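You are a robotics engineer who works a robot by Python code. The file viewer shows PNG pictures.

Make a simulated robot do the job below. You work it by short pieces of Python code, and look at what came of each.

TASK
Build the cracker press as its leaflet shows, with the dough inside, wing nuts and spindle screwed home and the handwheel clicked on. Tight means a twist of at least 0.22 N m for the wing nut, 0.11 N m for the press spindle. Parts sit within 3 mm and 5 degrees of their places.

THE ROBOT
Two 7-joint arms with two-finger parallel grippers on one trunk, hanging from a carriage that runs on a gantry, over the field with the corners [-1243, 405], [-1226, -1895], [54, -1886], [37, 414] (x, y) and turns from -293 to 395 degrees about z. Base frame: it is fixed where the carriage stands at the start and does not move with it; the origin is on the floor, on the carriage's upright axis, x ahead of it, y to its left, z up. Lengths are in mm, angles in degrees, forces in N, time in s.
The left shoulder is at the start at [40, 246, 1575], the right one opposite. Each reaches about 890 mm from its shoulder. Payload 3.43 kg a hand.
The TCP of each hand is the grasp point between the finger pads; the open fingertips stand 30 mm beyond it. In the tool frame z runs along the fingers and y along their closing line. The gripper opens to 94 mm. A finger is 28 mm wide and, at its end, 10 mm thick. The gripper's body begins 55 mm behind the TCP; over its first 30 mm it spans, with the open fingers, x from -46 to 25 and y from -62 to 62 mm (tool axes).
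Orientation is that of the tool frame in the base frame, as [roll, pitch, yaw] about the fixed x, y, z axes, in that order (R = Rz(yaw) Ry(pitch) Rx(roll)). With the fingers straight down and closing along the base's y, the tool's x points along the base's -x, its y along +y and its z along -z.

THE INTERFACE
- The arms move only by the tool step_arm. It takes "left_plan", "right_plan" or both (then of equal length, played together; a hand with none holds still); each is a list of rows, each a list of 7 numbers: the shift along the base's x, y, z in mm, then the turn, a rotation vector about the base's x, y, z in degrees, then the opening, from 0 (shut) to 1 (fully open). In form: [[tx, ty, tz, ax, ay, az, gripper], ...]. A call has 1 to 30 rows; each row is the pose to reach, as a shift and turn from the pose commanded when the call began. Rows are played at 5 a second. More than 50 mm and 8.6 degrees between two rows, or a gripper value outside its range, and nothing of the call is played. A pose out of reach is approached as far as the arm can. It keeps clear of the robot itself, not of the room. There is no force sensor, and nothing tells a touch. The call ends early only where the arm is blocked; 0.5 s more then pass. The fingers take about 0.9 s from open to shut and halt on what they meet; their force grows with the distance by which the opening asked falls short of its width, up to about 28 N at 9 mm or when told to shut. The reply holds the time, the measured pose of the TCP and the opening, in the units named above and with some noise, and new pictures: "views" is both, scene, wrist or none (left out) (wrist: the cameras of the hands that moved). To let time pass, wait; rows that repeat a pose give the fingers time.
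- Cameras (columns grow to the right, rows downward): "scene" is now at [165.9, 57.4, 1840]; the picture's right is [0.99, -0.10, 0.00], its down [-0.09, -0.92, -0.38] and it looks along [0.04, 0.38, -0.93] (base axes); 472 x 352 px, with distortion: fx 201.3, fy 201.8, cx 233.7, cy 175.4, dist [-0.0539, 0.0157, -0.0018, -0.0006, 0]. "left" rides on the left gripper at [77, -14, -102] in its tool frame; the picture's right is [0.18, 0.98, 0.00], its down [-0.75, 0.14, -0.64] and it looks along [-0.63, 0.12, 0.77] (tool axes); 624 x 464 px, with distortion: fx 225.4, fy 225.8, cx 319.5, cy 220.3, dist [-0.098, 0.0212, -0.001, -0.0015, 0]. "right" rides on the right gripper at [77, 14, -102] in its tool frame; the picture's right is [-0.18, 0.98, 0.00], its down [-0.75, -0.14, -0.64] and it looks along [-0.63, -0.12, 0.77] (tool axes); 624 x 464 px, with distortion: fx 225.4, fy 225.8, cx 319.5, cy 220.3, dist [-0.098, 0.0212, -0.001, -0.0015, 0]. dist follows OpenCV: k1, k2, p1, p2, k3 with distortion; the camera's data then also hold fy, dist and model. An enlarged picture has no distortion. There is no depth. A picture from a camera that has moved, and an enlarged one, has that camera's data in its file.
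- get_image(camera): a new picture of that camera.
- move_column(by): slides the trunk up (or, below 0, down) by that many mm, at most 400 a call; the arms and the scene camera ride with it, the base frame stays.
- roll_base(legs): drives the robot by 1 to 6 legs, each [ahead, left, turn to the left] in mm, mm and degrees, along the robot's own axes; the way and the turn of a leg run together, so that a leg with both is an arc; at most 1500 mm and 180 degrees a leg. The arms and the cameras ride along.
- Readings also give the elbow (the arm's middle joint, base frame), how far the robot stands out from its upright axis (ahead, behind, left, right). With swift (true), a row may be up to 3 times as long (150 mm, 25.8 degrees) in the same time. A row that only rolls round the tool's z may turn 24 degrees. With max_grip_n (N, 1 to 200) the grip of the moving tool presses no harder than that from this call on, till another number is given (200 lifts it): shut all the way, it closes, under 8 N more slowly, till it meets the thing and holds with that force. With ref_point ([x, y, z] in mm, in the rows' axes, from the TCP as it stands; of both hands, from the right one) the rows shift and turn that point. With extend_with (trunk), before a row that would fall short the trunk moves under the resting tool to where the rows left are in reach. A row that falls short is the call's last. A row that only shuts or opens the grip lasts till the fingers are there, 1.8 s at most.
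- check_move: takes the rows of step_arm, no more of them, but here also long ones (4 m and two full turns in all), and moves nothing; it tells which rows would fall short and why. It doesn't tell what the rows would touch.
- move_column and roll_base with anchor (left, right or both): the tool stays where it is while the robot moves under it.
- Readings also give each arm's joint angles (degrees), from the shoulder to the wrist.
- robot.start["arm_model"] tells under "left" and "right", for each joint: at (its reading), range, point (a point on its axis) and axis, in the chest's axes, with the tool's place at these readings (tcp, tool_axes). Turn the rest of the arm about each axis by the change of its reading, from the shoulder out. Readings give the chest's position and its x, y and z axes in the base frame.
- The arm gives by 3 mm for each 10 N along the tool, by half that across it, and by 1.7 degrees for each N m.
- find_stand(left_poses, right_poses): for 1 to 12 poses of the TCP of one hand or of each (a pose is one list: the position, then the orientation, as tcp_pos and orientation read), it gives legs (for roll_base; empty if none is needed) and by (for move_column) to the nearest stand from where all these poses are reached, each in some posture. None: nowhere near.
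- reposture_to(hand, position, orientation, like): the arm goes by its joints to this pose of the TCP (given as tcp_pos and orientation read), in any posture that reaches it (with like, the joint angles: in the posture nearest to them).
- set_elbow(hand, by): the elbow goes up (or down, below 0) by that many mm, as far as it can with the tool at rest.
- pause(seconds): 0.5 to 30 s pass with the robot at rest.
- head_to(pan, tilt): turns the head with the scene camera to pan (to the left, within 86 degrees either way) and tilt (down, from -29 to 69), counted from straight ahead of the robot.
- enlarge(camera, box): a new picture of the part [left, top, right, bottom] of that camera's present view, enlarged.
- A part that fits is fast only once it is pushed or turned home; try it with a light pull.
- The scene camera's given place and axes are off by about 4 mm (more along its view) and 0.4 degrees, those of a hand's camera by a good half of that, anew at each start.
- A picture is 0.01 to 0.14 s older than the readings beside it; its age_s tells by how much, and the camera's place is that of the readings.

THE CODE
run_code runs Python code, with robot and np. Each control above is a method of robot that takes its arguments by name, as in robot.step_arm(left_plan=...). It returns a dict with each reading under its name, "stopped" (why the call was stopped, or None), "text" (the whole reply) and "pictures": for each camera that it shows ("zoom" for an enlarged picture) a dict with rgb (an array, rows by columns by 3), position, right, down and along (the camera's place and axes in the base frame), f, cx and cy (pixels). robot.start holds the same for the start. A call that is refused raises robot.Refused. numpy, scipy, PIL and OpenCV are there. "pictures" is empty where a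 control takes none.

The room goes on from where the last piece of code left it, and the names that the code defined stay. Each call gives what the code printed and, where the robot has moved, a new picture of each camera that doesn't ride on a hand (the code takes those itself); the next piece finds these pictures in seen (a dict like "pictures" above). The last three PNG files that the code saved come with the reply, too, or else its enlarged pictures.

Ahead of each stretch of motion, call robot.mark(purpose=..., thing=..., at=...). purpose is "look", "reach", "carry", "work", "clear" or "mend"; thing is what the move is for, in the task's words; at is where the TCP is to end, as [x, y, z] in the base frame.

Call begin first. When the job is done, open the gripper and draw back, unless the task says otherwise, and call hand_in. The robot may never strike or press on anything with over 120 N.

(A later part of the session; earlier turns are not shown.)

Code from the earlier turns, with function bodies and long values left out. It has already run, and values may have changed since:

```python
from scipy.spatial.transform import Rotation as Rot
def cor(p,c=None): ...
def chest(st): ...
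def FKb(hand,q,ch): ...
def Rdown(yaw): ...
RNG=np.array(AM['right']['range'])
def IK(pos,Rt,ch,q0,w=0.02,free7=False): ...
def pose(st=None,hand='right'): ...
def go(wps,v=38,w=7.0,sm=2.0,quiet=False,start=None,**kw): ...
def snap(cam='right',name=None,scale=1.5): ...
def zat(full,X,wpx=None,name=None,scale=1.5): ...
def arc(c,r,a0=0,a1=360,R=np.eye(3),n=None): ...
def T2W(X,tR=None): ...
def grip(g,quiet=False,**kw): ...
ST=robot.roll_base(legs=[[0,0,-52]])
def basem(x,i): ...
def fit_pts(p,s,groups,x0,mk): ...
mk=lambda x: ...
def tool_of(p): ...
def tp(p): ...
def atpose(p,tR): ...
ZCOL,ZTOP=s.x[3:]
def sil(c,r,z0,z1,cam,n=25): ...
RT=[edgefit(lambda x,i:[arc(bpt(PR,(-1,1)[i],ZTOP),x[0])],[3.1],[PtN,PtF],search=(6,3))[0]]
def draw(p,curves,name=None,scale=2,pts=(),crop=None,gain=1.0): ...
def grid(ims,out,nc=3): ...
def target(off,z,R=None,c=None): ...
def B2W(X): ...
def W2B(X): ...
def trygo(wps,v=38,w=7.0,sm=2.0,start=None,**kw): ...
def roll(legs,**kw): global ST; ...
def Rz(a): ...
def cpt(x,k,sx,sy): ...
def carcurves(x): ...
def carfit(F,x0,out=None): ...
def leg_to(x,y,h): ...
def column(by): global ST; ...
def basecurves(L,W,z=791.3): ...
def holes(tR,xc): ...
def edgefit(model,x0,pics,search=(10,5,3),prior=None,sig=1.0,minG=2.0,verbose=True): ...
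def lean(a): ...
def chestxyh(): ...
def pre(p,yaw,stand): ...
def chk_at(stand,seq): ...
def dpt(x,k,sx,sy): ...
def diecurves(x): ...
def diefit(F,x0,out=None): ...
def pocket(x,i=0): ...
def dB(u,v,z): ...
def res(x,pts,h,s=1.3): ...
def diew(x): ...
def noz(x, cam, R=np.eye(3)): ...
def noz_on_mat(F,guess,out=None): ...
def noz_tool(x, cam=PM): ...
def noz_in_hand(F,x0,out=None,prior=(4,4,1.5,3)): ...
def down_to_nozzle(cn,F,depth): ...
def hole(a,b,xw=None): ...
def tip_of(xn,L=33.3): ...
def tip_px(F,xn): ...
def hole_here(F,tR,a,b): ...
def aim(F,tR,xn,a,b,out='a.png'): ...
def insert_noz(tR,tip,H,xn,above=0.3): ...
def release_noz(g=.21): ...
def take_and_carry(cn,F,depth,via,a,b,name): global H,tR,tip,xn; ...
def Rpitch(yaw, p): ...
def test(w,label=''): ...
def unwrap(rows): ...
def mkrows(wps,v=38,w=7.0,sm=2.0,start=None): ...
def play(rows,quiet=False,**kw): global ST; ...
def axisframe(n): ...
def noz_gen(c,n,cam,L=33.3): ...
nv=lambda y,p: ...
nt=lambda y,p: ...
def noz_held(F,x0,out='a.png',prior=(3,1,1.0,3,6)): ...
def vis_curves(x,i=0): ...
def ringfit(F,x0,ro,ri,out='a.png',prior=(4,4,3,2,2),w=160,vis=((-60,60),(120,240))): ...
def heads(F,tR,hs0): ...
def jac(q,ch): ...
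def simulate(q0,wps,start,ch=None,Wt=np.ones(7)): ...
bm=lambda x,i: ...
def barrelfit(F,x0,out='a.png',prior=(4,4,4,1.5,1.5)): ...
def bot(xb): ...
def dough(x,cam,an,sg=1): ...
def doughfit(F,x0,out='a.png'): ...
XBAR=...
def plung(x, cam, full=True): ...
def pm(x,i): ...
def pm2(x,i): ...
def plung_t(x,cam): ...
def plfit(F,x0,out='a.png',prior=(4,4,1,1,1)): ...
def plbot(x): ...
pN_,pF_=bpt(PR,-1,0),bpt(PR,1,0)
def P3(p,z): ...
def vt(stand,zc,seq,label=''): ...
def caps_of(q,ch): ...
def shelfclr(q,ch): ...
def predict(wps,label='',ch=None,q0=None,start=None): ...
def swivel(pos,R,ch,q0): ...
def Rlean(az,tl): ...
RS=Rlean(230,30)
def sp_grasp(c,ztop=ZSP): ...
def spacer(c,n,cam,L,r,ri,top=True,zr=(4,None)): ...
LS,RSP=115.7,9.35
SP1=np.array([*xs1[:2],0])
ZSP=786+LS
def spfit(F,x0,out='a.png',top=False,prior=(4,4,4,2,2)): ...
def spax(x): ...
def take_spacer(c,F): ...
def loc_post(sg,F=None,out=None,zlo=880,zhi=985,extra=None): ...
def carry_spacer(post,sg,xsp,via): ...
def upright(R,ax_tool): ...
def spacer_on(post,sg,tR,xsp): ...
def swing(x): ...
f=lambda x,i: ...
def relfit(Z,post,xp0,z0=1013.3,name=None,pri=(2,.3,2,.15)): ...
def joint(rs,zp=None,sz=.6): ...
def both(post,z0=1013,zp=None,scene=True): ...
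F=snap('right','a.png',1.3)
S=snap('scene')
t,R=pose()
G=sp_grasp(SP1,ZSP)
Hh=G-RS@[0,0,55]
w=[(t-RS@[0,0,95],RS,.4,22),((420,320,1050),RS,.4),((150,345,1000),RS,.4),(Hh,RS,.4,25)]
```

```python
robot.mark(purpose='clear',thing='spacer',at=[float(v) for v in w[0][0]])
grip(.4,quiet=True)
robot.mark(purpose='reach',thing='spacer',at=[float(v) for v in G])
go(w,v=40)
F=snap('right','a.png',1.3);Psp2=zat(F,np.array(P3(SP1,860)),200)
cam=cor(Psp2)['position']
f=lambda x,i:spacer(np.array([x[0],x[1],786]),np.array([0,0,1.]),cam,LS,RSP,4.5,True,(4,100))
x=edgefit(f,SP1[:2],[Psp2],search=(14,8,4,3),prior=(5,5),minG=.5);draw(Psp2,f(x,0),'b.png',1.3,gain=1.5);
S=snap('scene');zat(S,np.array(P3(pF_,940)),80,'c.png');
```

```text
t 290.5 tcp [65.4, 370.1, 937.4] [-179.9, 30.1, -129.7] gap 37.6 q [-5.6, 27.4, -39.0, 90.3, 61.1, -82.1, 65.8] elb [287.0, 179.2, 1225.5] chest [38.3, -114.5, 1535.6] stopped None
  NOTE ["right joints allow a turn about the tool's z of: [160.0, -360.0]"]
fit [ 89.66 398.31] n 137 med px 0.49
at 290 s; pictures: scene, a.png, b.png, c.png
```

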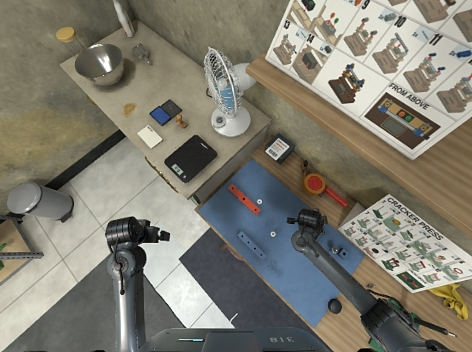

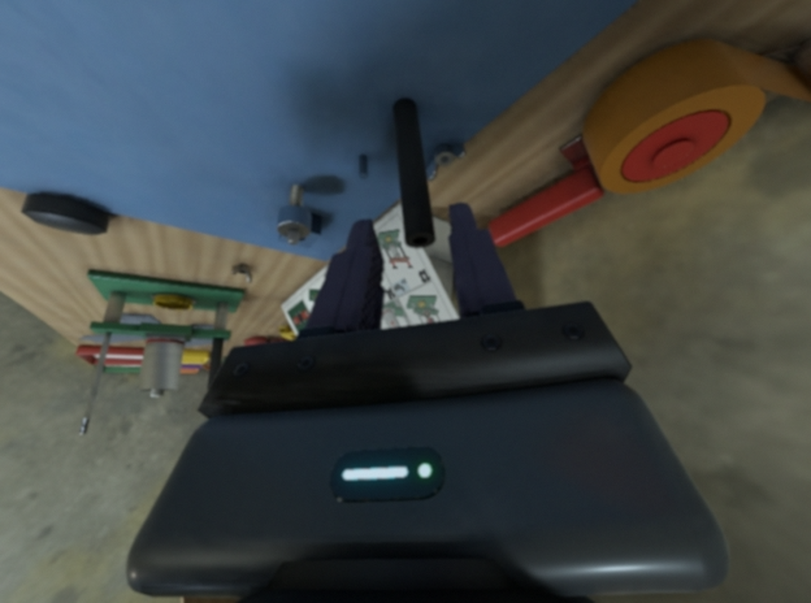

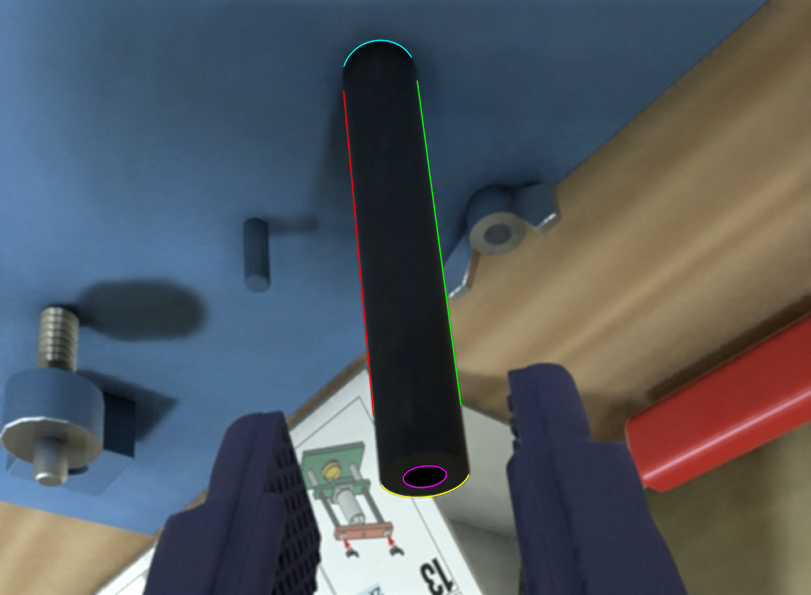

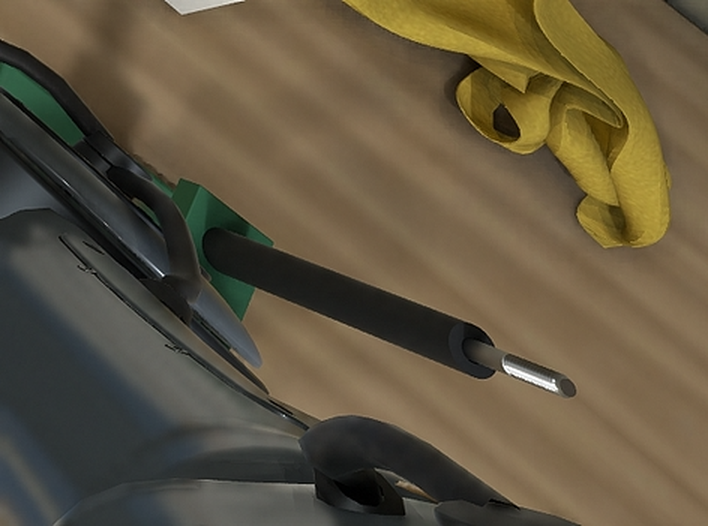

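```python
NBb=zat(F,np.array([99.7,450.9,797]),104);SPb=zat(F,np.array([217.7,364.8,820]),104);HWb=zat(F,np.array([371,184,790.]),104);NAb=zat(F,np.array([446.7,364.3,788]),104)
grid([draw(p,[],None,1.0,gain=1.4) for p in (NBb,SPb,HWb,NAb)],'b.png',2)
SP1=np.array([x[0],x[1],0]);xsp=take_spacer(SP1,F)
```

```text
t 292.0 tcp [83.6, 394.5, 888.9] [-179.8, 30.0, -130.3] gap 37.6 q [-8.7, 18.3, -23.3, 80.0, 46.7, -69.4, 67.0] elb [268.6, 140.9, 1208.8] chest [38.2, -114.6, 1535.6] stopped None
  NOTE ["right joints allow a turn about the tool's z of: [120.0, -360.0]"]
fit [44.46 -0.34 92.22 -0.15 -0.04] n 81 med px 0.04
at 292 s; pictures: scene, b.png, a.png
```

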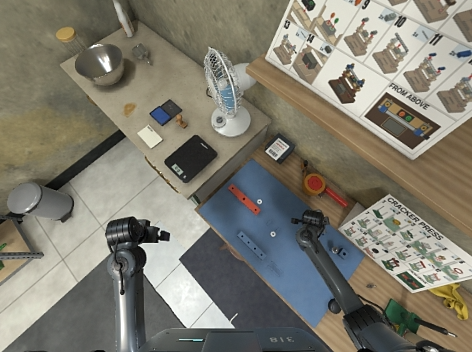

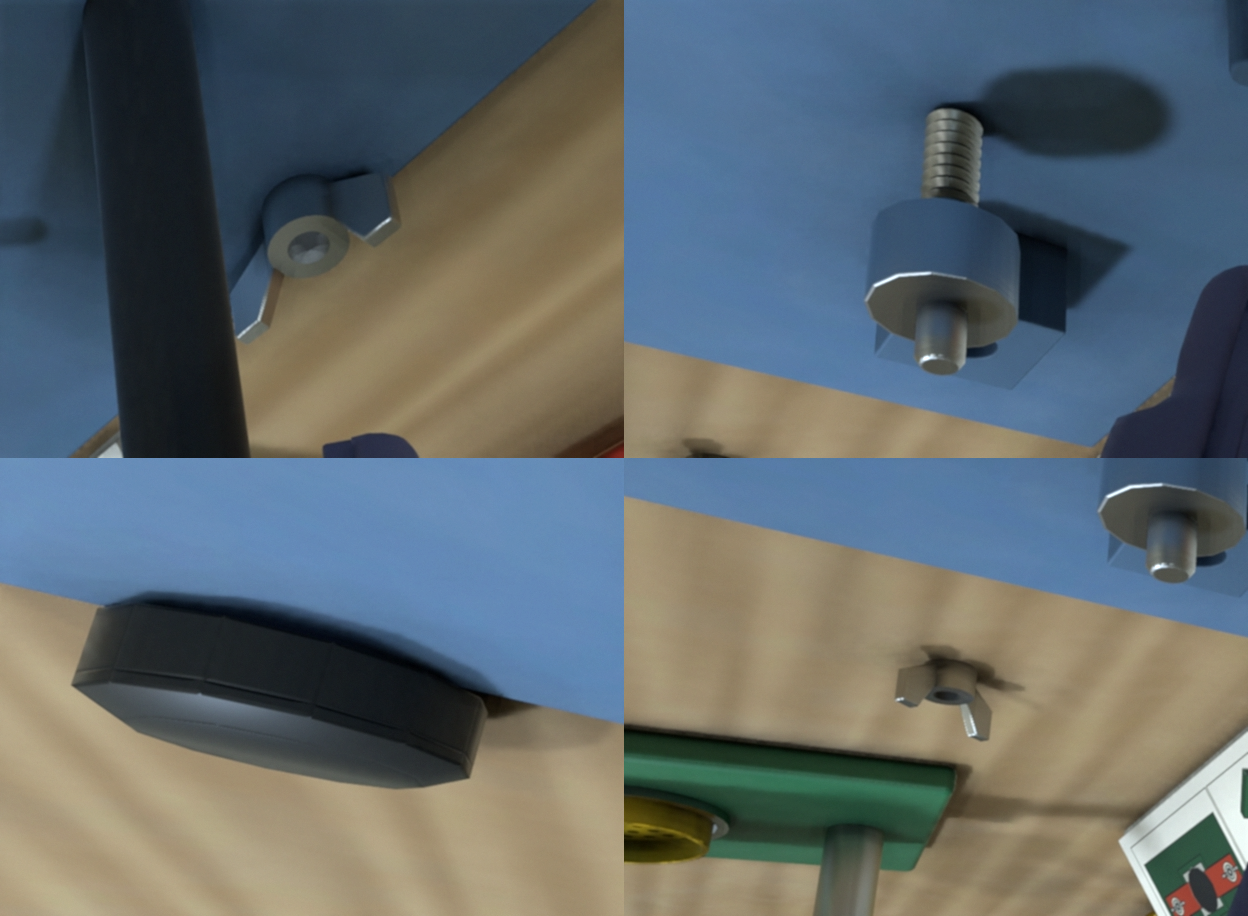

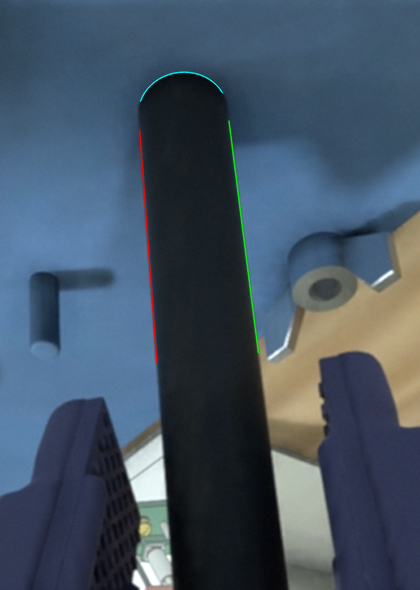

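```python
grip(0,max_grip_n=18)
xsp=spfit(snap('right'),xsp,prior=(1.5,1.5,1.5,1,1));b=xsp[:3]
t,R=pose();T=target(b,1024,RS,pN_)
w=[(t+[0,0,40],None,0,20),((130,370,1010),RS,0),((380,270,1115),RS,0),(T+[-30,0,10],RS,0,26),(T,RS,0,12)]
predict(w);test(w)
```

```text
t 293.3 tcp [83.7, 394.7, 889.0] [-179.9, 30.0, -130.3] gap 22.4 q [-8.7, 18.3, -23.2, 80.1, 46.7, -69.3, 66.9] elb [268.6, 140.9, 1208.8] chest [38.2, -114.6, 1535.6] stopped None
  NOTE ["right joints allow a turn about the tool's z of: [120.0, -360.0]"]
fit [44.71 -0.47 92.28  0.12 -0.08] n 81 med px 0.01
 end q [-66. -10.  79. 109. -50. -26.  79.] | shelf (109, 'elb') q [-21.  49. -37. 117.  70. -90.  67.] | min [-66. -18. -39.  81. -51. -91.  43.] max [ -9.  50.  79. 138.  78. -26.  86.]
 26 every row is in reach
at 293 s; pictures: scene, a.png
```

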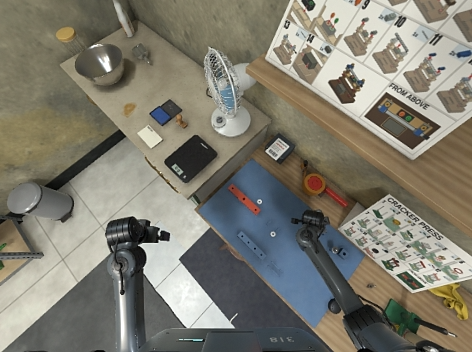

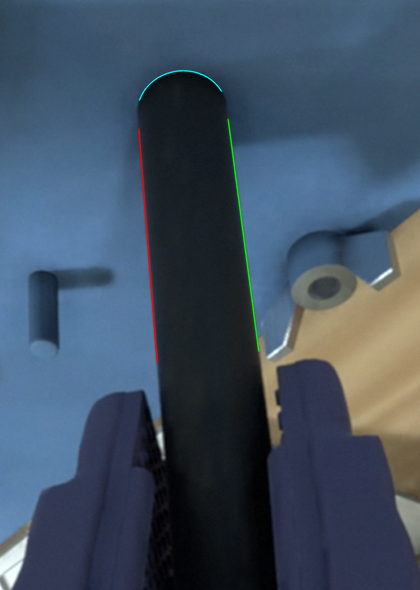

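```python
robot.mark(purpose='carry',thing='spacer',at=[float(v) for v in target(b,861,RS,pN_)])
go(w,v=32)
F=snap('right','a.png',1.4)
```

```text
t 299.3 tcp [618.9, 197.3, 1126.2] [179.8, 30.0, -129.7] gap 22.4 q [-53.2, -10.8, 92.3, 106.6, -60.9, -31.3, 71.5] elb [354.9, -126.2, 1336.1] chest [38.2, -114.6, 1536.1] stopped None
  NOTE ["right joints allow a turn about the tool's z of: [110.0, -250.0]"]
at 299 s; pictures: scene, a.png
```

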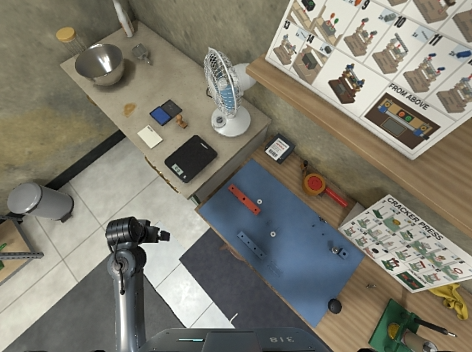

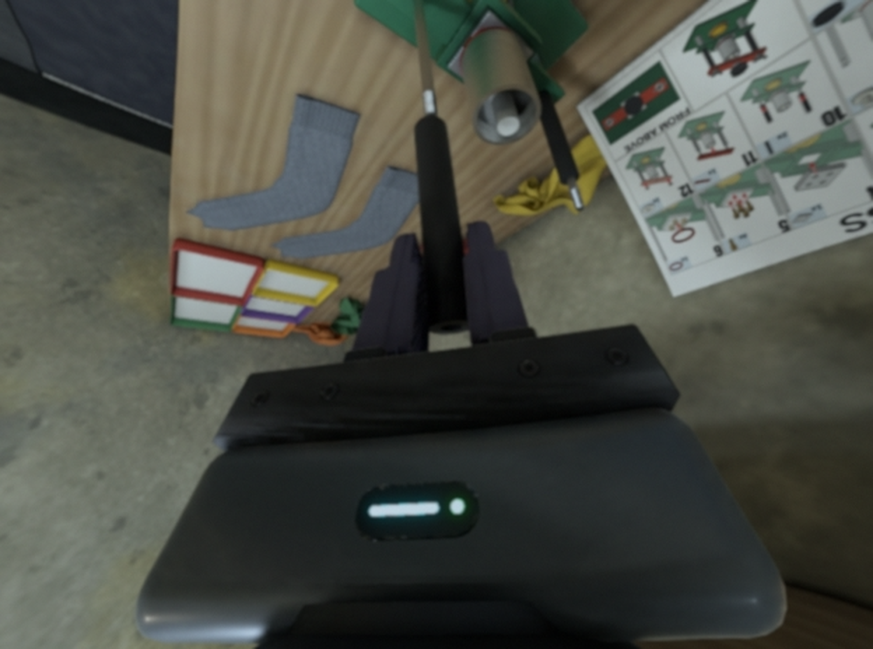

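```python
ZTH=991.5
def postcurves(c,c0,top=True,zlo=None,th=True):
    d=c0[:2]-c[:2];an=np.degrees(np.arctan2(d[1],d[0]));O=np.array(P3(c,0.));cs=[]
    if th: cs+=[arc(np.array(P3(c,ZTH)),4.0,an-60,an+60,n=20)]
    cs+=sil(O,3.75,ZTH+1+(0 if th else 5),1008 if top else 1000,c0,20)
    if top: cs+=[arc(np.array(P3(c,ZTOP)),RT[0],n=30)]
    if zlo: cs+=sil(O,4.0,zlo,ZTH-2,c0,20)
    return cs
def loc3(F,feats,out=None,pri=(1.5,1.5,1.0,.15,.15,.15),search=(24,14,8,4,3),x0=None):
    c0=cor(F)['position'];pics=[zat(F,np.array(X,float),w) for X,w,cs in feats];cur=[cs for X,w,cs in feats]
    def model(x,i):
        R=Rot.from_rotvec(np.radians(x[3:6])).as_matrix();return [c0+(c-c0-x[:3])@R for c in cur[i]]
    x=edgefit(model,np.zeros(6) if x0 is None else x0,pics,search=search,prior=np.array(pri)/2.,minG=1.0)
    R=Rot.from_rotvec(np.radians(x[3:6])).as_matrix();t,Rt_=tool_of(F);tR=(c0+x[:3]+R@(t-c0),R@Rt_)
    print('located tcp',tR[0],Rot.from_matrix(tR[1]).as_euler('xyz',degrees=True),'| reading',ST['right_tcp_pos'],ST['right_orientation'])
    if out: grid([draw(p,model(x,i),None,0.7,gain=1.4) for i,p in enumerate(pics)],out,3)
    return tR,x,pics
def feats_near(F,top):
    c0=cor(F)['position'];d=c0-XBAR[:3];an=np.degrees(np.arctan2(d[1],d[0]))
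    return [(P3(pN_,980),104,postcurves(pN_,c0,top,940)),(P3(pF_,1000),104,postcurves(pF_,c0,True,982)),(XBAR[:3],104,[arc(XBAR[:3],28),arc(XBAR[:3],24.25)])]
def swingfit(F,x0=(0,0,0),out='a.png'):
    P_=tp(zat(F,T2W([18,0,50],tool_of(F)),210));cam=cor(P_)['position']
    f=lambda x,i:spacer(*swing(x),cam,LS,RSP,4.5,False,(4,62))
    xs=edgefit(f,x0,[P_],search=(10,6,3),prior=(3,.05,.5),minG=.5);return swing(xs)
piv=xsp[:3]+108*spax(xsp)
tR,xl,_=loc3(F,feats_near(F,False),'b.png');b,n=swingfit(F)
print(b,n,W2B(T2W(b,tR)),T2W(b,tR)-np.array(P3(pN_,0)),tR[1]@n)
```

```text
fit [-0.58 -3.72 -0.08 -0.08  0.08 -0.12] n 348 med px 0.35
located tcp [ 617.28  194.58 1125.7 ] [ 179.84   29.83 -129.79] | reading [618.9, 197.3, 1126.2] [179.8, 30.0, -129.7]
fit [-0.33  0.    0.01] n 81 med px 0.02
[44.17 -0.49 92.59] [-0.49  0.   -0.87] [[ -82.88    1.01 1023.41]] [  -0.8    -2.94 1023.41] [-0. -0.  1.]
at 299 s; pictures: b.png
```

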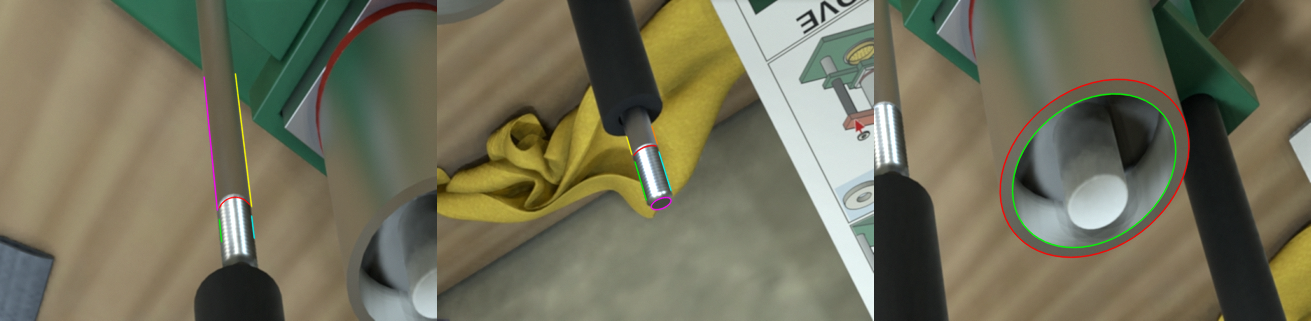

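```python
play([[.6,2.2,-3,0,0,0,0],[.8,2.8,-6.5,0,0,0,0],[.8,2.8,-10,0,0,0,0]])
F=snap('right');tR,xl,pics=loc3(F,feats_near(F,False),'c.png');b,n=swingfit(F)
print(b,n,T2W(b,tR)-np.array(P3(pN_,0)),tR[1]@n)
F,rs=both(pN_,1013,scene=False);r=rs[0]
for z in (1012.5,1013,1013.5,1014): print(z,(r['l']*r['off']+r['e']*(z-r['z'])/r['el']).round(2))
```

```text
t 300.3 tcp [619.9, 200.8, 1115.6] [179.9, 30.0, -129.8] gap 22.4 q [-49.2, -10.4, 94.9, 105.2, -62.0, -33.5, 68.2] elb [346.1, -118.0, 1317.3] chest [38.3, -114.2, 1535.5] stopped None
  NOTE ["right joints allow a turn about the tool's z of: [120.0, -250.0]"]
fit [-2.08 -2.14  0.79 -0.01 -0.02  0.  ] n 349 med px 0.48
located tcp [ 617.96  198.11 1116.89] [ 179.83   29.93 -129.81] | reading [619.9, 200.8, 1115.6] [179.9, 30.0, -129.8]
fit [-0.37  0.    0.03] n 81 med px 0.01
[44.11 -0.51 92.62] [-0.49  0.   -0.87] [   0.06    0.78 1014.61] [-0.   -0.01  1.  ]
fit [ -0.38  -0.43 993.9    3.54] n 100 med px 0.47
fit [  -0.74    0.11 1018.14    9.19] n 61 med px 0.0
az -136.6 offset -0.35 apparent foot z 1015.74 tan el 1.28
1012.5 [ 1.6  2.  -0. ]
1013 [ 1.31  1.73 -0.  ]
1013.5 [ 1.03  1.46 -0.  ]
1014 [ 0.75  1.19 -0.  ]
at 300 s; pictures: scene, c.png, b.png
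```

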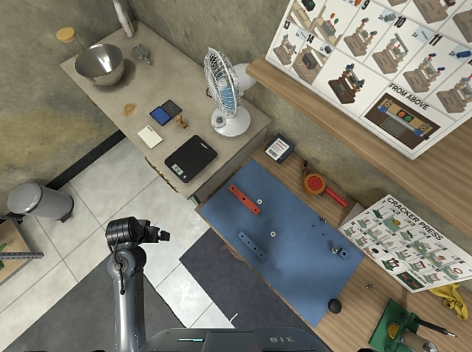

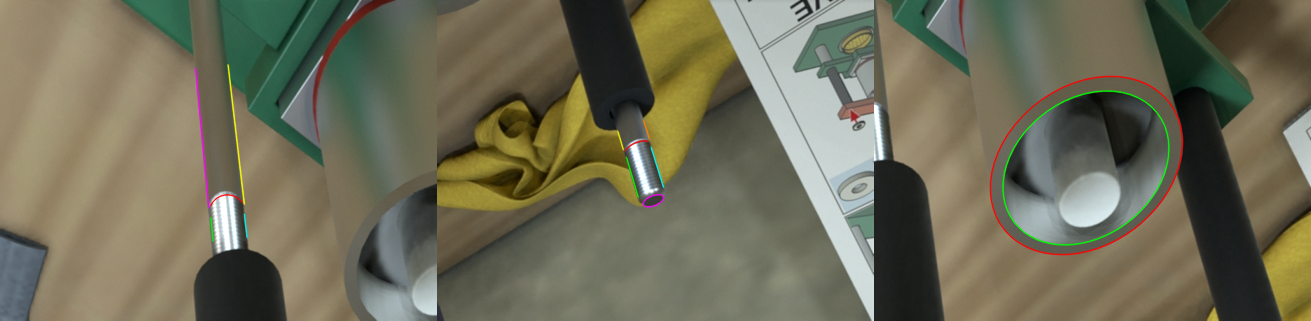

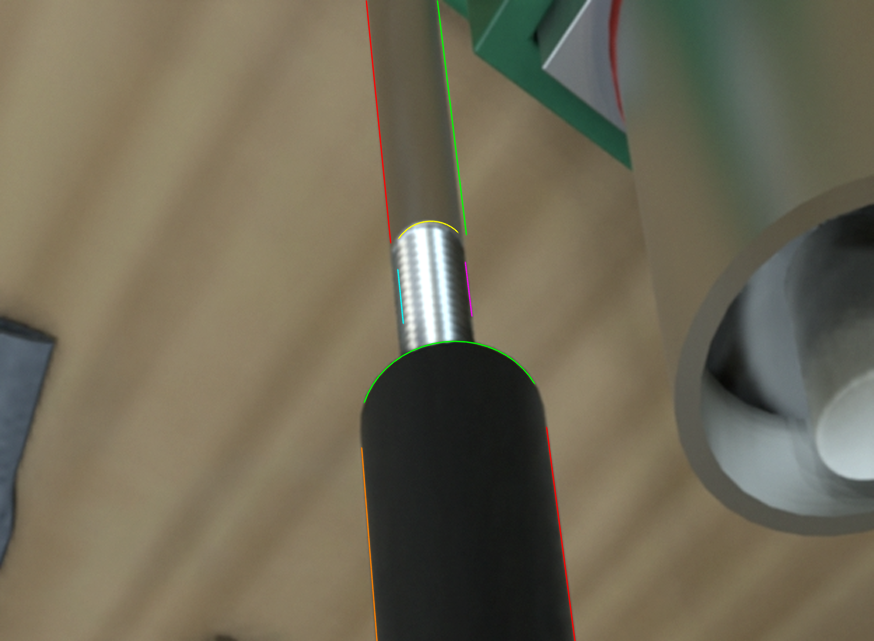

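```python
play([[-.6,-1.3,-1.2,0,0,0,0],[-.6,-1.3,-3,0,0,0,0],[-.6,-1.3,-5.5,0,0,0,0],[-.6,-1.3,-8,0,0,0,0]])
F,rs=both(pN_,1009,scene=False);r=rs[0]
tR,xl,pics=loc3(F,feats_near(F,False));b,n=swingfit(F)
print(b,n,T2W(b,tR)-np.array(P3(pN_,0)),tR[1]@n)
```

```text
t 301.5 tcp [620.7, 198.7, 1112.4] [179.6, 30.2, -129.8] gap 22.4 q [-48.9, -10.9, 94.7, 104.7, -60.9, -33.1, 67.0] elb [340.4, -117.8, 1315.2] chest [38.5, -114.0, 1535.6] stopped None
  NOTE ["right joints allow a turn about the tool's z of: [120.0, -250.0]"]
fit [  1.15   0.01 996.89   3.81] n 94 med px 0.89
fit [   1.4     0.65 1014.22    9.26] n 67 med px 0.01
az -135.4 offset 0.24 apparent foot z 1008.83 tan el 1.25
fit [-3.48 -1.97 -0.22 -0.07  0.06  0.01] n 337 med px 0.47
located tcp [ 618.35  196.33 1112.99] [ 179.73   30.14 -129.88] | reading [620.7, 198.7, 1112.4] [179.6, 30.2, -129.8]
fit [ 0.51  0.   -0.36] n 81 med px 0.01
[45.54  0.12 91.8 ] [-0.51 -0.   -0.86] [  -0.95   -1.48 1010.74] [ 0.01 -0.    1.  ]
at 301 s; pictures: scene, b.png
```

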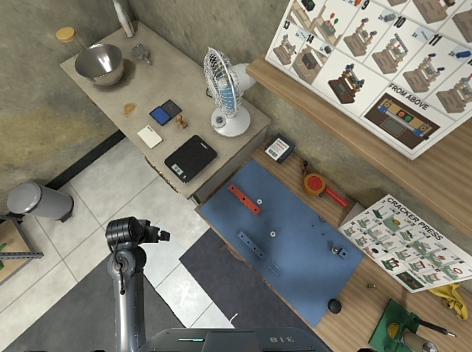

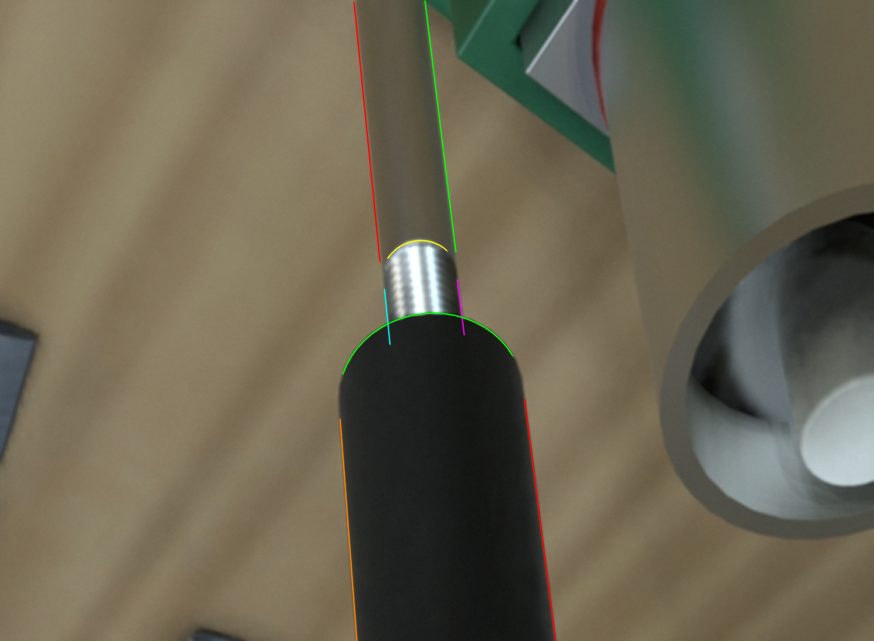

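```python
robot.mark(purpose='mend',thing='spacer',at=[620.,200.,1114.])
play([[.4,.5,6,0,0,0,0],[.8,1.0,11,0,0,0,0],[.8,1.0,11,0,0,0,0],[.8,1.0,8.5,0,0,0,0],[.8,1.0,6.3,0,0,0,0]])
def spcheck(z0):
    F,rs=both(pN_,z0,scene=False);r=rs[0]
    tR,xl,pics=loc3(F,feats_near(F,False));b,n=swingfit(F);d=T2W(b,tR)-np.array(P3(pN_,0))
    print(d,tR[1]@n,'rel',(r['l']*r['off']+r['e']*(d[2]+.3-r['z'])/r['el']).round(2));return tR,b,n
tR,b,n=spcheck(1013)
```

```text
t 302.9 tcp [620.6, 199.0, 1114.6] [179.9, 29.8, -129.7] gap 22.4 q [-49.2, -10.6, 94.8, 105.0, -61.6, -33.3, 67.8] elb [341.5, -118.2, 1317.9] chest [38.3, -114.2, 1535.5] stopped None
  NOTE ["right joints allow a turn about the tool's z of: [120.0, -250.0]"]
fit [ -0.44   0.15 997.25   3.81] n 103 med px 0.79
fit [  -0.07    0.42 1016.34    9.27] n 65 med px 0.0
az -136.2 offset 0.36 apparent foot z 1010.59 tan el 1.27
fit [-2.39 -3.12 -0.12 -0.1   0.09 -0.02] n 348 med px 0.48
located tcp [ 618.19  196.24 1115.24] [ 179.85   29.81 -129.8 ] | reading [620.6, 199.0, 1114.6] [179.9, 29.8, -129.7]
fit [ 0.24  0.   -0.31] n 81 med px 0.03
[  -0.97   -1.8  1012.95] [0.01 0.   1.  ] rel [-1.25 -1.71  0.  ]
at 303 s; pictures: scene, b.png
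```

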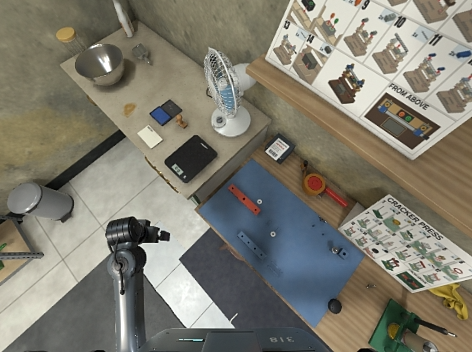

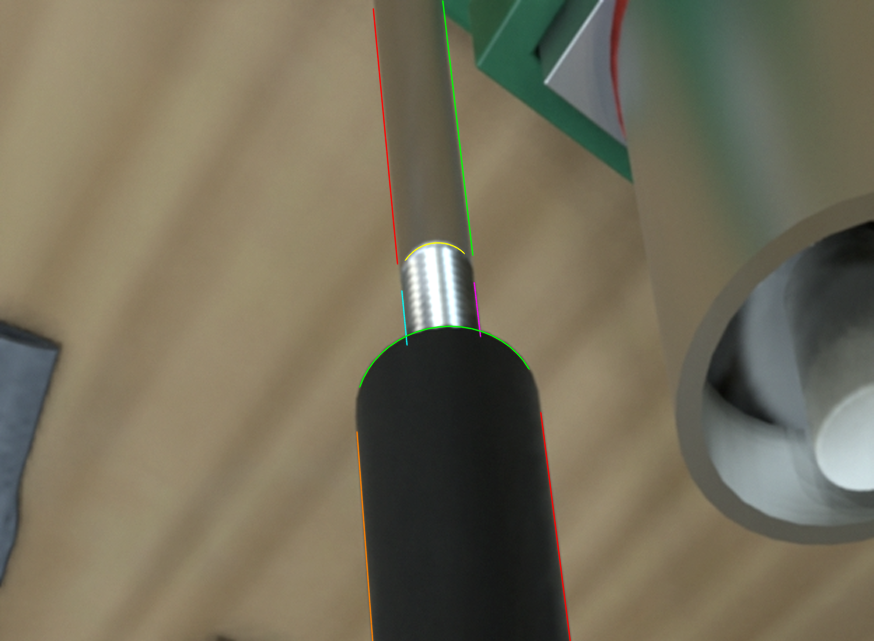

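```python
play([[.9,1.3,-.3,0,0,0,0],[.9,1.3,-.3,0,0,0,0]])
tR,b,n=spcheck(1013)
```

```text
t 303.3 tcp [621.7, 200.6, 1114.7] [179.8, 29.8, -129.8] gap 22.4 q [-49.2, -10.3, 94.7, 104.6, -61.6, -33.3, 67.8] elb [345.2, -117.4, 1316.8] chest [38.4, -114.1, 1535.5] stopped None
  NOTE ["right joints allow a turn about the tool's z of: [120.0, -250.0]"]
fit [ -0.14  -0.4  994.91   3.53] n 100 med px 0.63
fit [   0.56    0.46 1016.42    9.19] n 63 med px 0.01
az -135.9 offset 0.7 apparent foot z 1013.01 tan el 1.28
fit [-2.27 -2.32  0.63 -0.03  0.05  0.04] n 349 med px 0.33
located tcp [ 619.64  197.58 1114.79] [ 179.8    29.86 -129.84] | reading [621.7, 200.6, 1114.7] [179.8, 29.8, -129.8]
fit [ 0.25  0.   -0.3 ] n 81 med px 0.01
[   0.47   -0.36 1012.5 ] [0.01 0.   1.  ] rel [ 0.61 -0.39  0.  ]
at 303 s; pictures: scene, b.png
```

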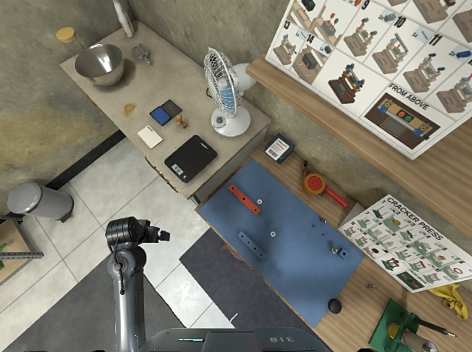

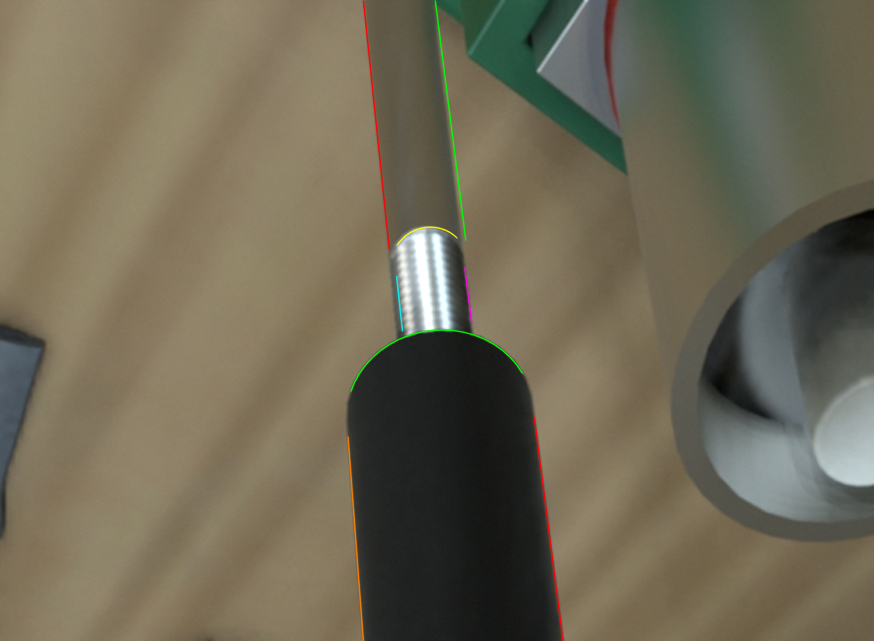

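```python
robot.mark(purpose='carry',thing='spacer',at=[621.,201.,963.])
play([[-.2,.2,-2,0,0,0,0],[-.2,.2,-4.5,0,0,0,0],[-.2,.2,-7,0,0,0,0]])
tR,b,n=spcheck(1006)
```

```text
t 304.2 tcp [620.7, 200.4, 1107.6] [179.8, 29.8, -129.8] gap 22.4 q [-48.7, -10.5, 94.1, 104.0, -60.3, -33.5, 66.5] elb [344.4, -114.9, 1314.1] chest [38.3, -114.2, 1535.5] stopped None
  NOTE ["right joints allow a turn about the tool's z of: [120.0, -250.0]"]
fit [ -0.87   0.07 996.43   3.78] n 86 med px 0.69
fit [  -1.74    0.6  1010.8     9.11] n 69 med px 0.02
az -136.8 offset -0.87 apparent foot z 1005.87 tan el 1.23
fit [-2.46 -3.21  0.32 -0.15 -0.01 -0.03] n 323 med px 0.5
located tcp [ 618.77  198.68 1107.7 ] [ 179.82   29.88 -129.83] | reading [620.7, 200.4, 1107.6] [179.8, 29.8, -129.8]
fit [ 0.31  0.   -0.27] n 81 med px 0.01
[  -0.38    0.61 1005.42] [0.01 0.   1.  ] rel [-0.51  0.72 -0.  ]
at 304 s; pictures: scene, b.png
```

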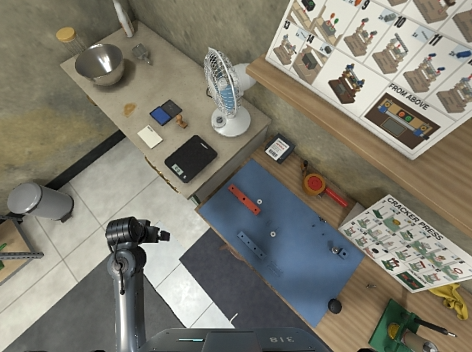

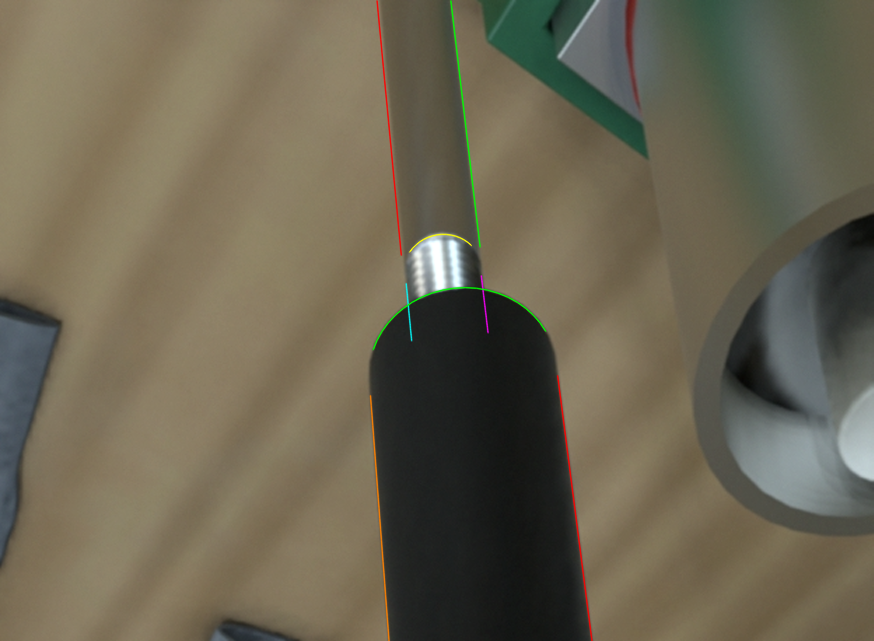

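```python
t,R=pose()
go([(t+[-.3,-.4,-25],None,0,7),(t+[-.5,-.6,-130],None,0,15),(t+[-.5,-.6,-144.3],None,0,7)],sm=1.5)
F=snap('right','a.png',1.3);zat(F,np.array(P3(pN_,862)),104,'b.png',1)
S=snap('scene');XBs=zat(S,np.array([-252.3,255.9,801]),80,'c.png')
```

```text
t 307.5 tcp [620.9, 201.4, 962.2] [179.8, 30.1, -130.2] gap 22.4 q [-40.5, -8.8, 83.9, 82.9, -36.9, -27.4, 43.3] elb [320.5, -81.6, 1275.9] chest [38.3, -114.1, 1535.5] stopped None
  NOTE ["right joints allow a turn about the tool's z of: [200.0, -240.0]"]
at 308 s; pictures: scene, a.png, b.png, c.png
```

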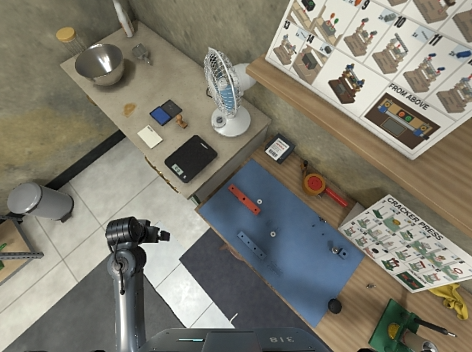

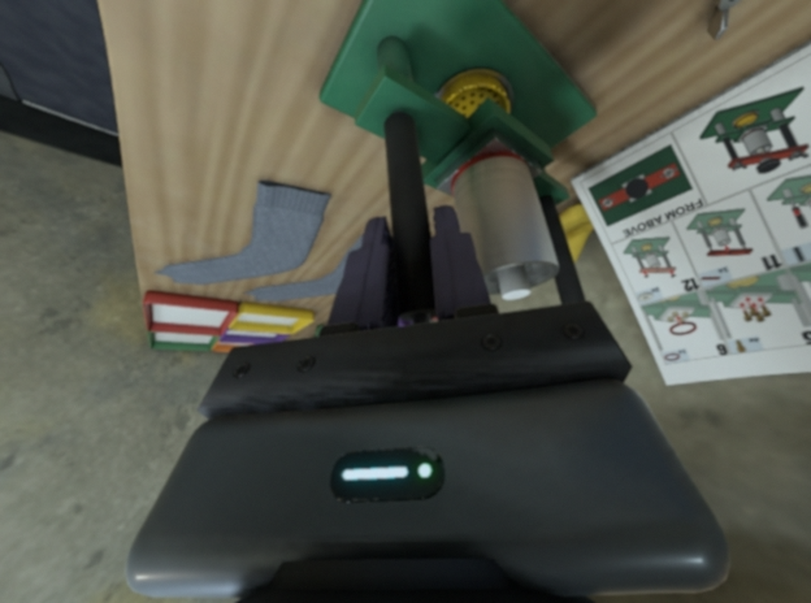

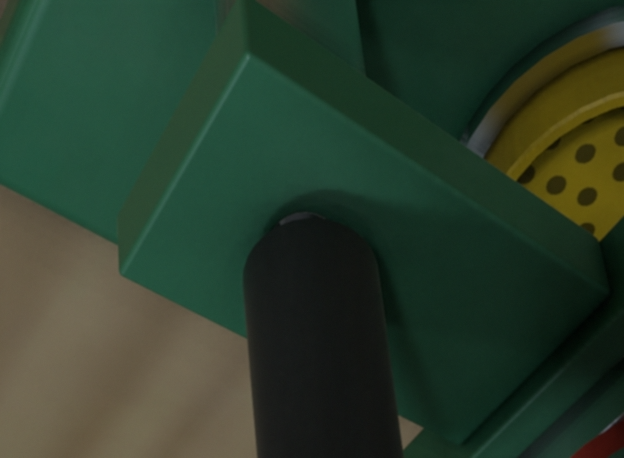

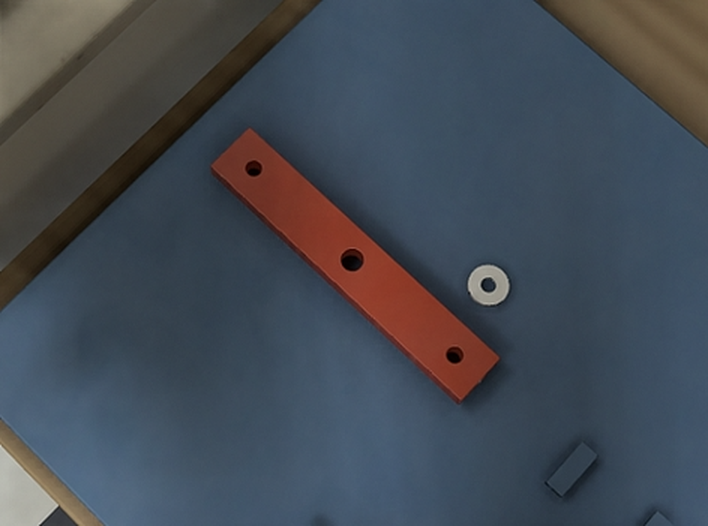

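```python
print(ST['left_tcp_pos'],ST['left_orientation'],ST['left_elbow'])
zat(S,np.array([-160,255.9,801]),22,'a.png');zat(S,np.array([-345,255.9,801]),22,'b.png');
```

```text
[-354.0, -130.5, 1066.9] [180.0, -0.1, -45.2] [-61.9, -342.1, 1221.9]
at 308 s; pictures: a.png, b.png
```

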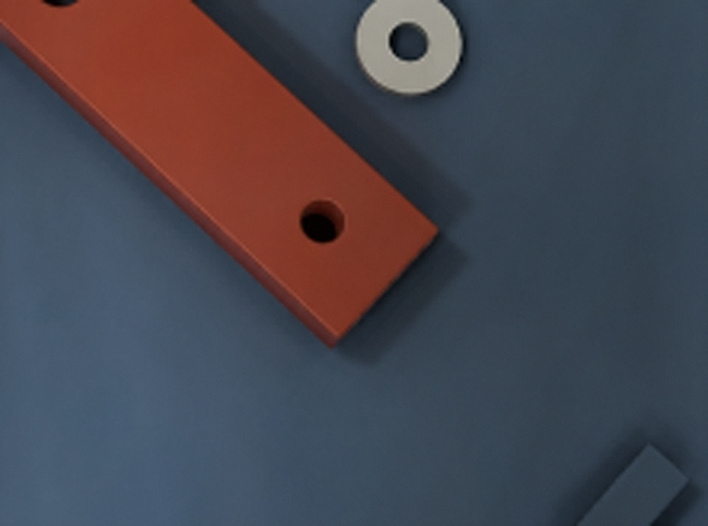

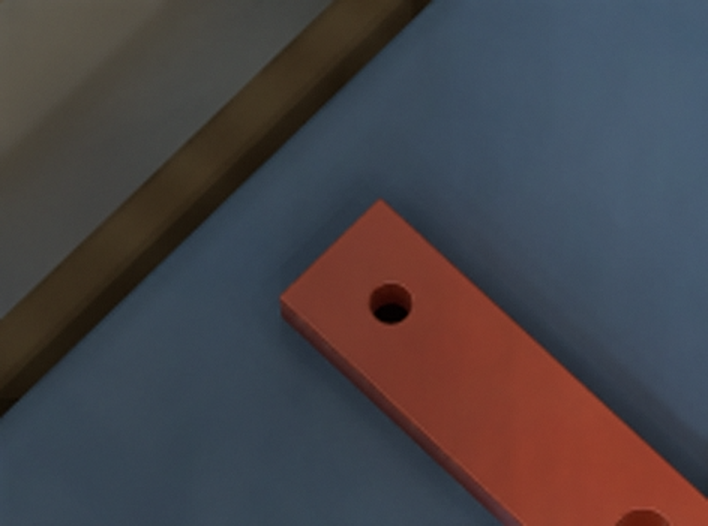

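```python
def simfull(q0,wps,start,ch,label=''):
    o=simulate(q0,wps,start,ch);Q=np.array([k[0] for k in o]);cl=[shelfclr(q,ch) for q in Q];i=int(np.argmin([c[0] for c in cl]))
    t0=FKb('right',np.array(q0,float),ch)[0];te=FKb('right',Q[-1],ch)[0];err=np.linalg.norm(te-t0-(np.array(wps[-1][0],float)-start[0]))
    print(label,'end',Q[-1].round(),'err',round(err,1),'shelf',cl[i],'min',Q.min(0).round(),'max',Q.max(0).round());return Q[-1]
print(RNG.T)
XC=np.array([-252.3,255.9,801.])
for dz in (0,-45,-85):
    c,A=chest(ST);ch=(c+[0,0,dz],A);t,R=pose()
    s=(t-RS@[0,0,95],RS);q,e=IK(s[0],s[1],ch,np.array([-50,-10,90,100,-55,-30,65.]));print('dz',dz)
    for yp,yq in ((0,274),(180,274),(180,94)):
        q1=simfull(q,[((250,220,1030),Rdown((230+yp)/2+(180 if yp==0 else 0)),.6),((-200,250,920),Rdown(yp),.6),(XC+[0,0,20],Rdown(yp),.6)],s,ch,'  pick %d'%yp)
        q2=simfull(q1,[(XC+[0,0,80],None,0),((200,230,1000),Rdown((yp+yq)/2+(180 if yp==0 else 0)),0),((520,270,1070),Rdown(yq),0),((617,283,1060),Rdown(yq),0),((617,283,1010),Rdown(yq),0)],(XC+[0,0,20],Rdown(yp)),ch,'     place %d'%yq)
```

```text
[[ -66.  -23. -147.    2.  -84. -115. -172.]
 [ 170.  147.  147.  144.   84.  115.  172.]]
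dz 0
  pick 0 end [ 34. -14. -20.  10.  -1. -47. -20.] err 0.5 shelf (131, 'elb') min [-49. -22. -53.  10. -84. -68. -20.] max [ 38.  29.  86. 127.  -1. -31.  97.]
     place 274 end [  87.  127. -147.   78.  -27.   13.   89.] err 43.7 shelf (-52, 'elb') min [  39.  -11. -147.    2.  -84.  -51. -172.] max [170. 147. 147. 126. -17.  42. 137.]
  pick 180 end [ 35. -14. -20.   8.  -0. -45. 159.] err 0.7 shelf (135, 'j5') min [-49. -23. -27.   8. -84. -86.  57.] max [ 35.  10.  86. 127.  -0. -32. 172.]
     place 274 end [ -60.   89.  -62.   76.   33.   11. -172.] err 0.0 shelf (-9, 'fore') min [ -66.  -23.  -62.   36.  -77. -102. -172.] max [  29.  117.    9.  126.   47.   11. -151.]
  pick 180 end [ 35. -14. -20.   8.  -0. -45. 159.] err 0.7 shelf (135, 'j5') min [-49. -23. -27.   8. -84. -86.  57.] max [ 35.  10.  86. 127.  -0. -32. 172.]
     place 94 end [ -56.   27.   67.   66.  -72.  -24. -134.] err 0.0 shelf (75, 'j5') min [ -60.  -23.  -40.   36.  -84. -102. -172.] max [  29.   27.   72.  122.  -32.  -24. -111.]
dz -45
  pick 0 end [ 42.  -2. -71.  28. -49. -34.  53.] err 0.0 shelf (87, 'elb') min [-59. -21. -71.  28. -84. -52.  53.] max [ 42.  51.  89. 136. -49. -31. 125.]
     place 274 end [ -21.   95. -105.   83.   37.   11.  137.] err 0.0 shelf (-15, 'elb') min [ -23.    0. -106.   33.  -78.  -50.   56.] max [ 42. 113. -51. 134.  38.  11. 137.]
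  pick 180 end [ 21.  -6. -27.  45. -10. -66. 171.] err 0.0 shelf (103, 'j5') min [-60. -23. -27.  45. -84. -97.  65.] max [ 21.  32.  90. 136. -10. -32. 172.]
     place 274 end [  -6.   13.  108.   85.   10. -100.  -77.] err 0.0 shelf (107, 'j6') min [ -30.  -23.  -26.   48.  -52. -112.  -77.] max [ 20.  13. 108. 138.  16. -68. 172.]
  pick 180 end [ 21.  -6. -27.  45. -10. -66. 171.] err 0.0 shelf (103, 'j5') min [-60. -23. -27.  45. -84. -97.  65.] max [ 21.  32.  90. 136. -10. -32. 172.]
     place 94 end [ -10.   15.   99.   81.   47. -101.   76.] err 0.0 shelf (113, 'j6') min [ -38.  -23.  -26.   48.  -12. -115.   76.] max [ 20.  15.  99. 135.  50. -68. 172.]
dz -85
  pick 0 end [ 47.   4. -82.  44. -58. -30.  72.] err 0.0 shelf (63, 'elb') min [-66. -20. -82.  44. -84. -45.  70.] max [ 48.  62.  92. 143. -58. -30. 140.]
     place 274 end [  19.  107. -133.   90.   22.   16.  125.] err 0.0 shelf (-31, 'elb') min [   7.    6. -133.   46.  -80.  -42.   74.] max [ 49. 123. -70. 140.  22.  18. 127.]
  pick 180 end [ 17.  -5. -25.  58. -11. -74. 171.] err 0.0 shelf (100, 'elb') min [ -66.  -23.  -25.   58.  -84. -115. -136.] max [ 17.  58. 147. 144.  28. -32. 172.]
     place 274 end [ -11.   14.  102.   90.   27. -107.  -87.] err 0.0 shelf (113, 'j6') min [ -36.  -23.  -25.   60.  -38. -115.  -87.] max [ 16.  14. 102. 141.  41. -76. 171.]
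  pick 180 end [ 17.  -5. -25.  58. -11. -74. 171.] err 0.0 shelf (100, 'elb') min [ -66.  -23.  -25.   58.  -84. -115. -136.] max [ 17.  58. 147. 144.  28. -32. 172.]
     place 94 end [ -12.   14.  100.   89.   34. -107.   88.] err 0.0 shelf (113, 'j6') min [ -39.  -23.  -25.   60.  -13. -115.   88.] max [ 16.  14. 100. 140.  47. -76. 172.]
at 308 s; pictures: none, as the robot has not moved
```

```python
for dz in (-30,-50):
    c,A=chest(ST);ch=(c+[0,0,dz],A)
    s=(t-RS@[0,0,95],RS);q,e=IK(s[0],s[1],ch,np.array([-48,-10,92,100,-55,-30,62.]));print('dz',dz,q.round())
    for vy,vz in ((330,930),(360,900),(250,900)):
        q1=simfull(q,[((480,200,1030),Rdown(245),.6),((200,vy,vz),Rdown(300),.6),((-200,270,900),Rdown(0),.6),(XC+[0,0,20],Rdown(0),.6)],s,ch,'  pick via %d %d'%(vy,vz))
        q2=simfull(q1,[(XC+[0,0,70],None,0),((200,vy,vz),Rdown(310),0),((500,290,1040),Rdown(274),0),((617,283,1060),Rdown(274),0),((617,283,1010),Rdown(274),0)],(XC+[0,0,20],Rdown(0)),ch,'     place')
```

```text
dz -30 [-47. -19.  91. 107. -53. -32.  59.]
  pick via 330 930 end [ 32.  -3. -45.  30. -33. -51.  23.] err 0.0 shelf (144, 'j5') min [-57. -19. -45.  30. -84. -75.  23.] max [ 32.  19.  90. 113. -33. -33.  94.]
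     place end [-61.  28.  67.  72. -74. -21.  52.] err 0.0 shelf (72, 'j5') min [-65.  -2. -44.  35. -82. -72.  25.] max [ 31.  28.  72. 108. -36. -21.  75.]
  pick via 360 900 end [ 32.  -3. -43.  31. -32. -52.  21.] err 0.0 shelf (148, 'j5') min [-57. -19. -43.  31. -84. -74.  21.] max [ 32.  21.  90. 111. -32. -33.  94.]
     place end [-62.  28.  67.  72. -74. -21.  52.] err 0.0 shelf (72, 'j5') min [-65.  -2. -43.  36. -82. -70.  23.] max [ 30.  28.  72. 104. -34. -21.  75.]
  pick via 250 900 end [ 29.  -4. -39.  33. -28. -55.  14.] err 0.0 shelf (168, 'j5') min [-57. -19. -39.  33. -84. -79.  14.] max [ 29.  11.  90. 115. -28. -33.  93.]
     place end [-60.  27.  69.  71. -75. -23.  51.] err 0.0 shelf (73, 'j5') min [-63.  -2. -38.  38. -84. -76.  16.] max [ 28.  27.  73. 111. -30. -22.  74.]
dz -50 [-49. -19.  92. 109. -56. -32.  63.]
  pick via 330 930 end [ 33.   0. -49.  37. -42. -52.  34.] err 0.0 shelf (139, 'j5') min [-62. -18. -49.  37. -84. -70.  34.] max [ 33.  25.  92. 117. -42. -33.  99.]
     place end [-63.  27.  70.  74. -76. -21.  54.] err 0.0 shelf (71, 'j5') min [-66.   1. -48.  40. -83. -69.  36.] max [ 32.  37.  74. 113. -44. -20.  83.]
  pick via 360 900 end [ 31.  -0. -45.  38. -39. -55.  29.] err 0.0 shelf (143, 'j5') min [-61. -18. -45.  38. -84. -75.  29.] max [ 31.  25.  92. 114. -39. -33.  99.]
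     place end [-63.  27.  70.  74. -76. -21.  54.] err 0.0 shelf (71, 'j5') min [-66.   1. -44.  42. -83. -71.  31.] max [ 30.  32.  74. 108. -42. -20.  79.]
  pick via 250 900 end [ 29.  -1. -41.  40. -36. -58.  23.] err 0.0 shelf (164, 'j5') min [-61. -18. -41.  40. -84. -82.  23.] max [ 29.  10.  92. 118. -36. -33.  97.]
     place end [-63.  27.  70.  74. -76. -21.  54.] err 0.0 shelf (71, 'j5') min [-66.   0. -40.  44. -83. -78.  25.] max [ 28.  27.  74. 115. -38. -20.  78.]
at 308 s; pictures: none, as the robot has not moved
```

```python
t,R=pose()
w=[(t-RS@[0,0,95],RS,.4,22),((480,190,1030),Rdown(245),.6),((200,280,930),Rdown(300),.6),((-190,262,905),Rdown(0),.6),(XC+[0,0,98],Rdown(0.3),.6,25)]
predict(w);test(w)
robot.mark(purpose='clear',thing='spacer',at=[float(v) for v in w[0][0]])
grip(.4,quiet=True)
zat(snap('right'),np.array(P3(pN_,862)),104,'b.png',1)
robot.mark(purpose='reach',thing='crossbar',at=[-252.,256.,822.])
trygo(w,v=42)
F=snap('right','a.png',1.3)
```

```text
end q [ 24.   0. -33.  51. -36. -68.  19.] | shelf (170, 'elb') q [ 24.   0. -33.  51. -36. -68.  19.] | min [-50. -18. -33.  51. -84. -76.  19.] max [ 24.  12.  88. 110. -36. -28.  84.]
 33 every row is in reach
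t 316.4 tcp [-255.1, 255.0, 900.0] [-179.6, 0.0, 0.5] gap 56.6 q [25.1, 0.4, -35.4, 50.4, -37.8, -66.4, 22.4] elb [54.9, 193.6, 1237.5] chest [38.4, -114.2, 1535.2] stopped None
  NOTE ["right joints allow a turn about the tool's z of: [110.0, -290.0]"]
at 316 s; pictures: scene, b.png, a.png
```

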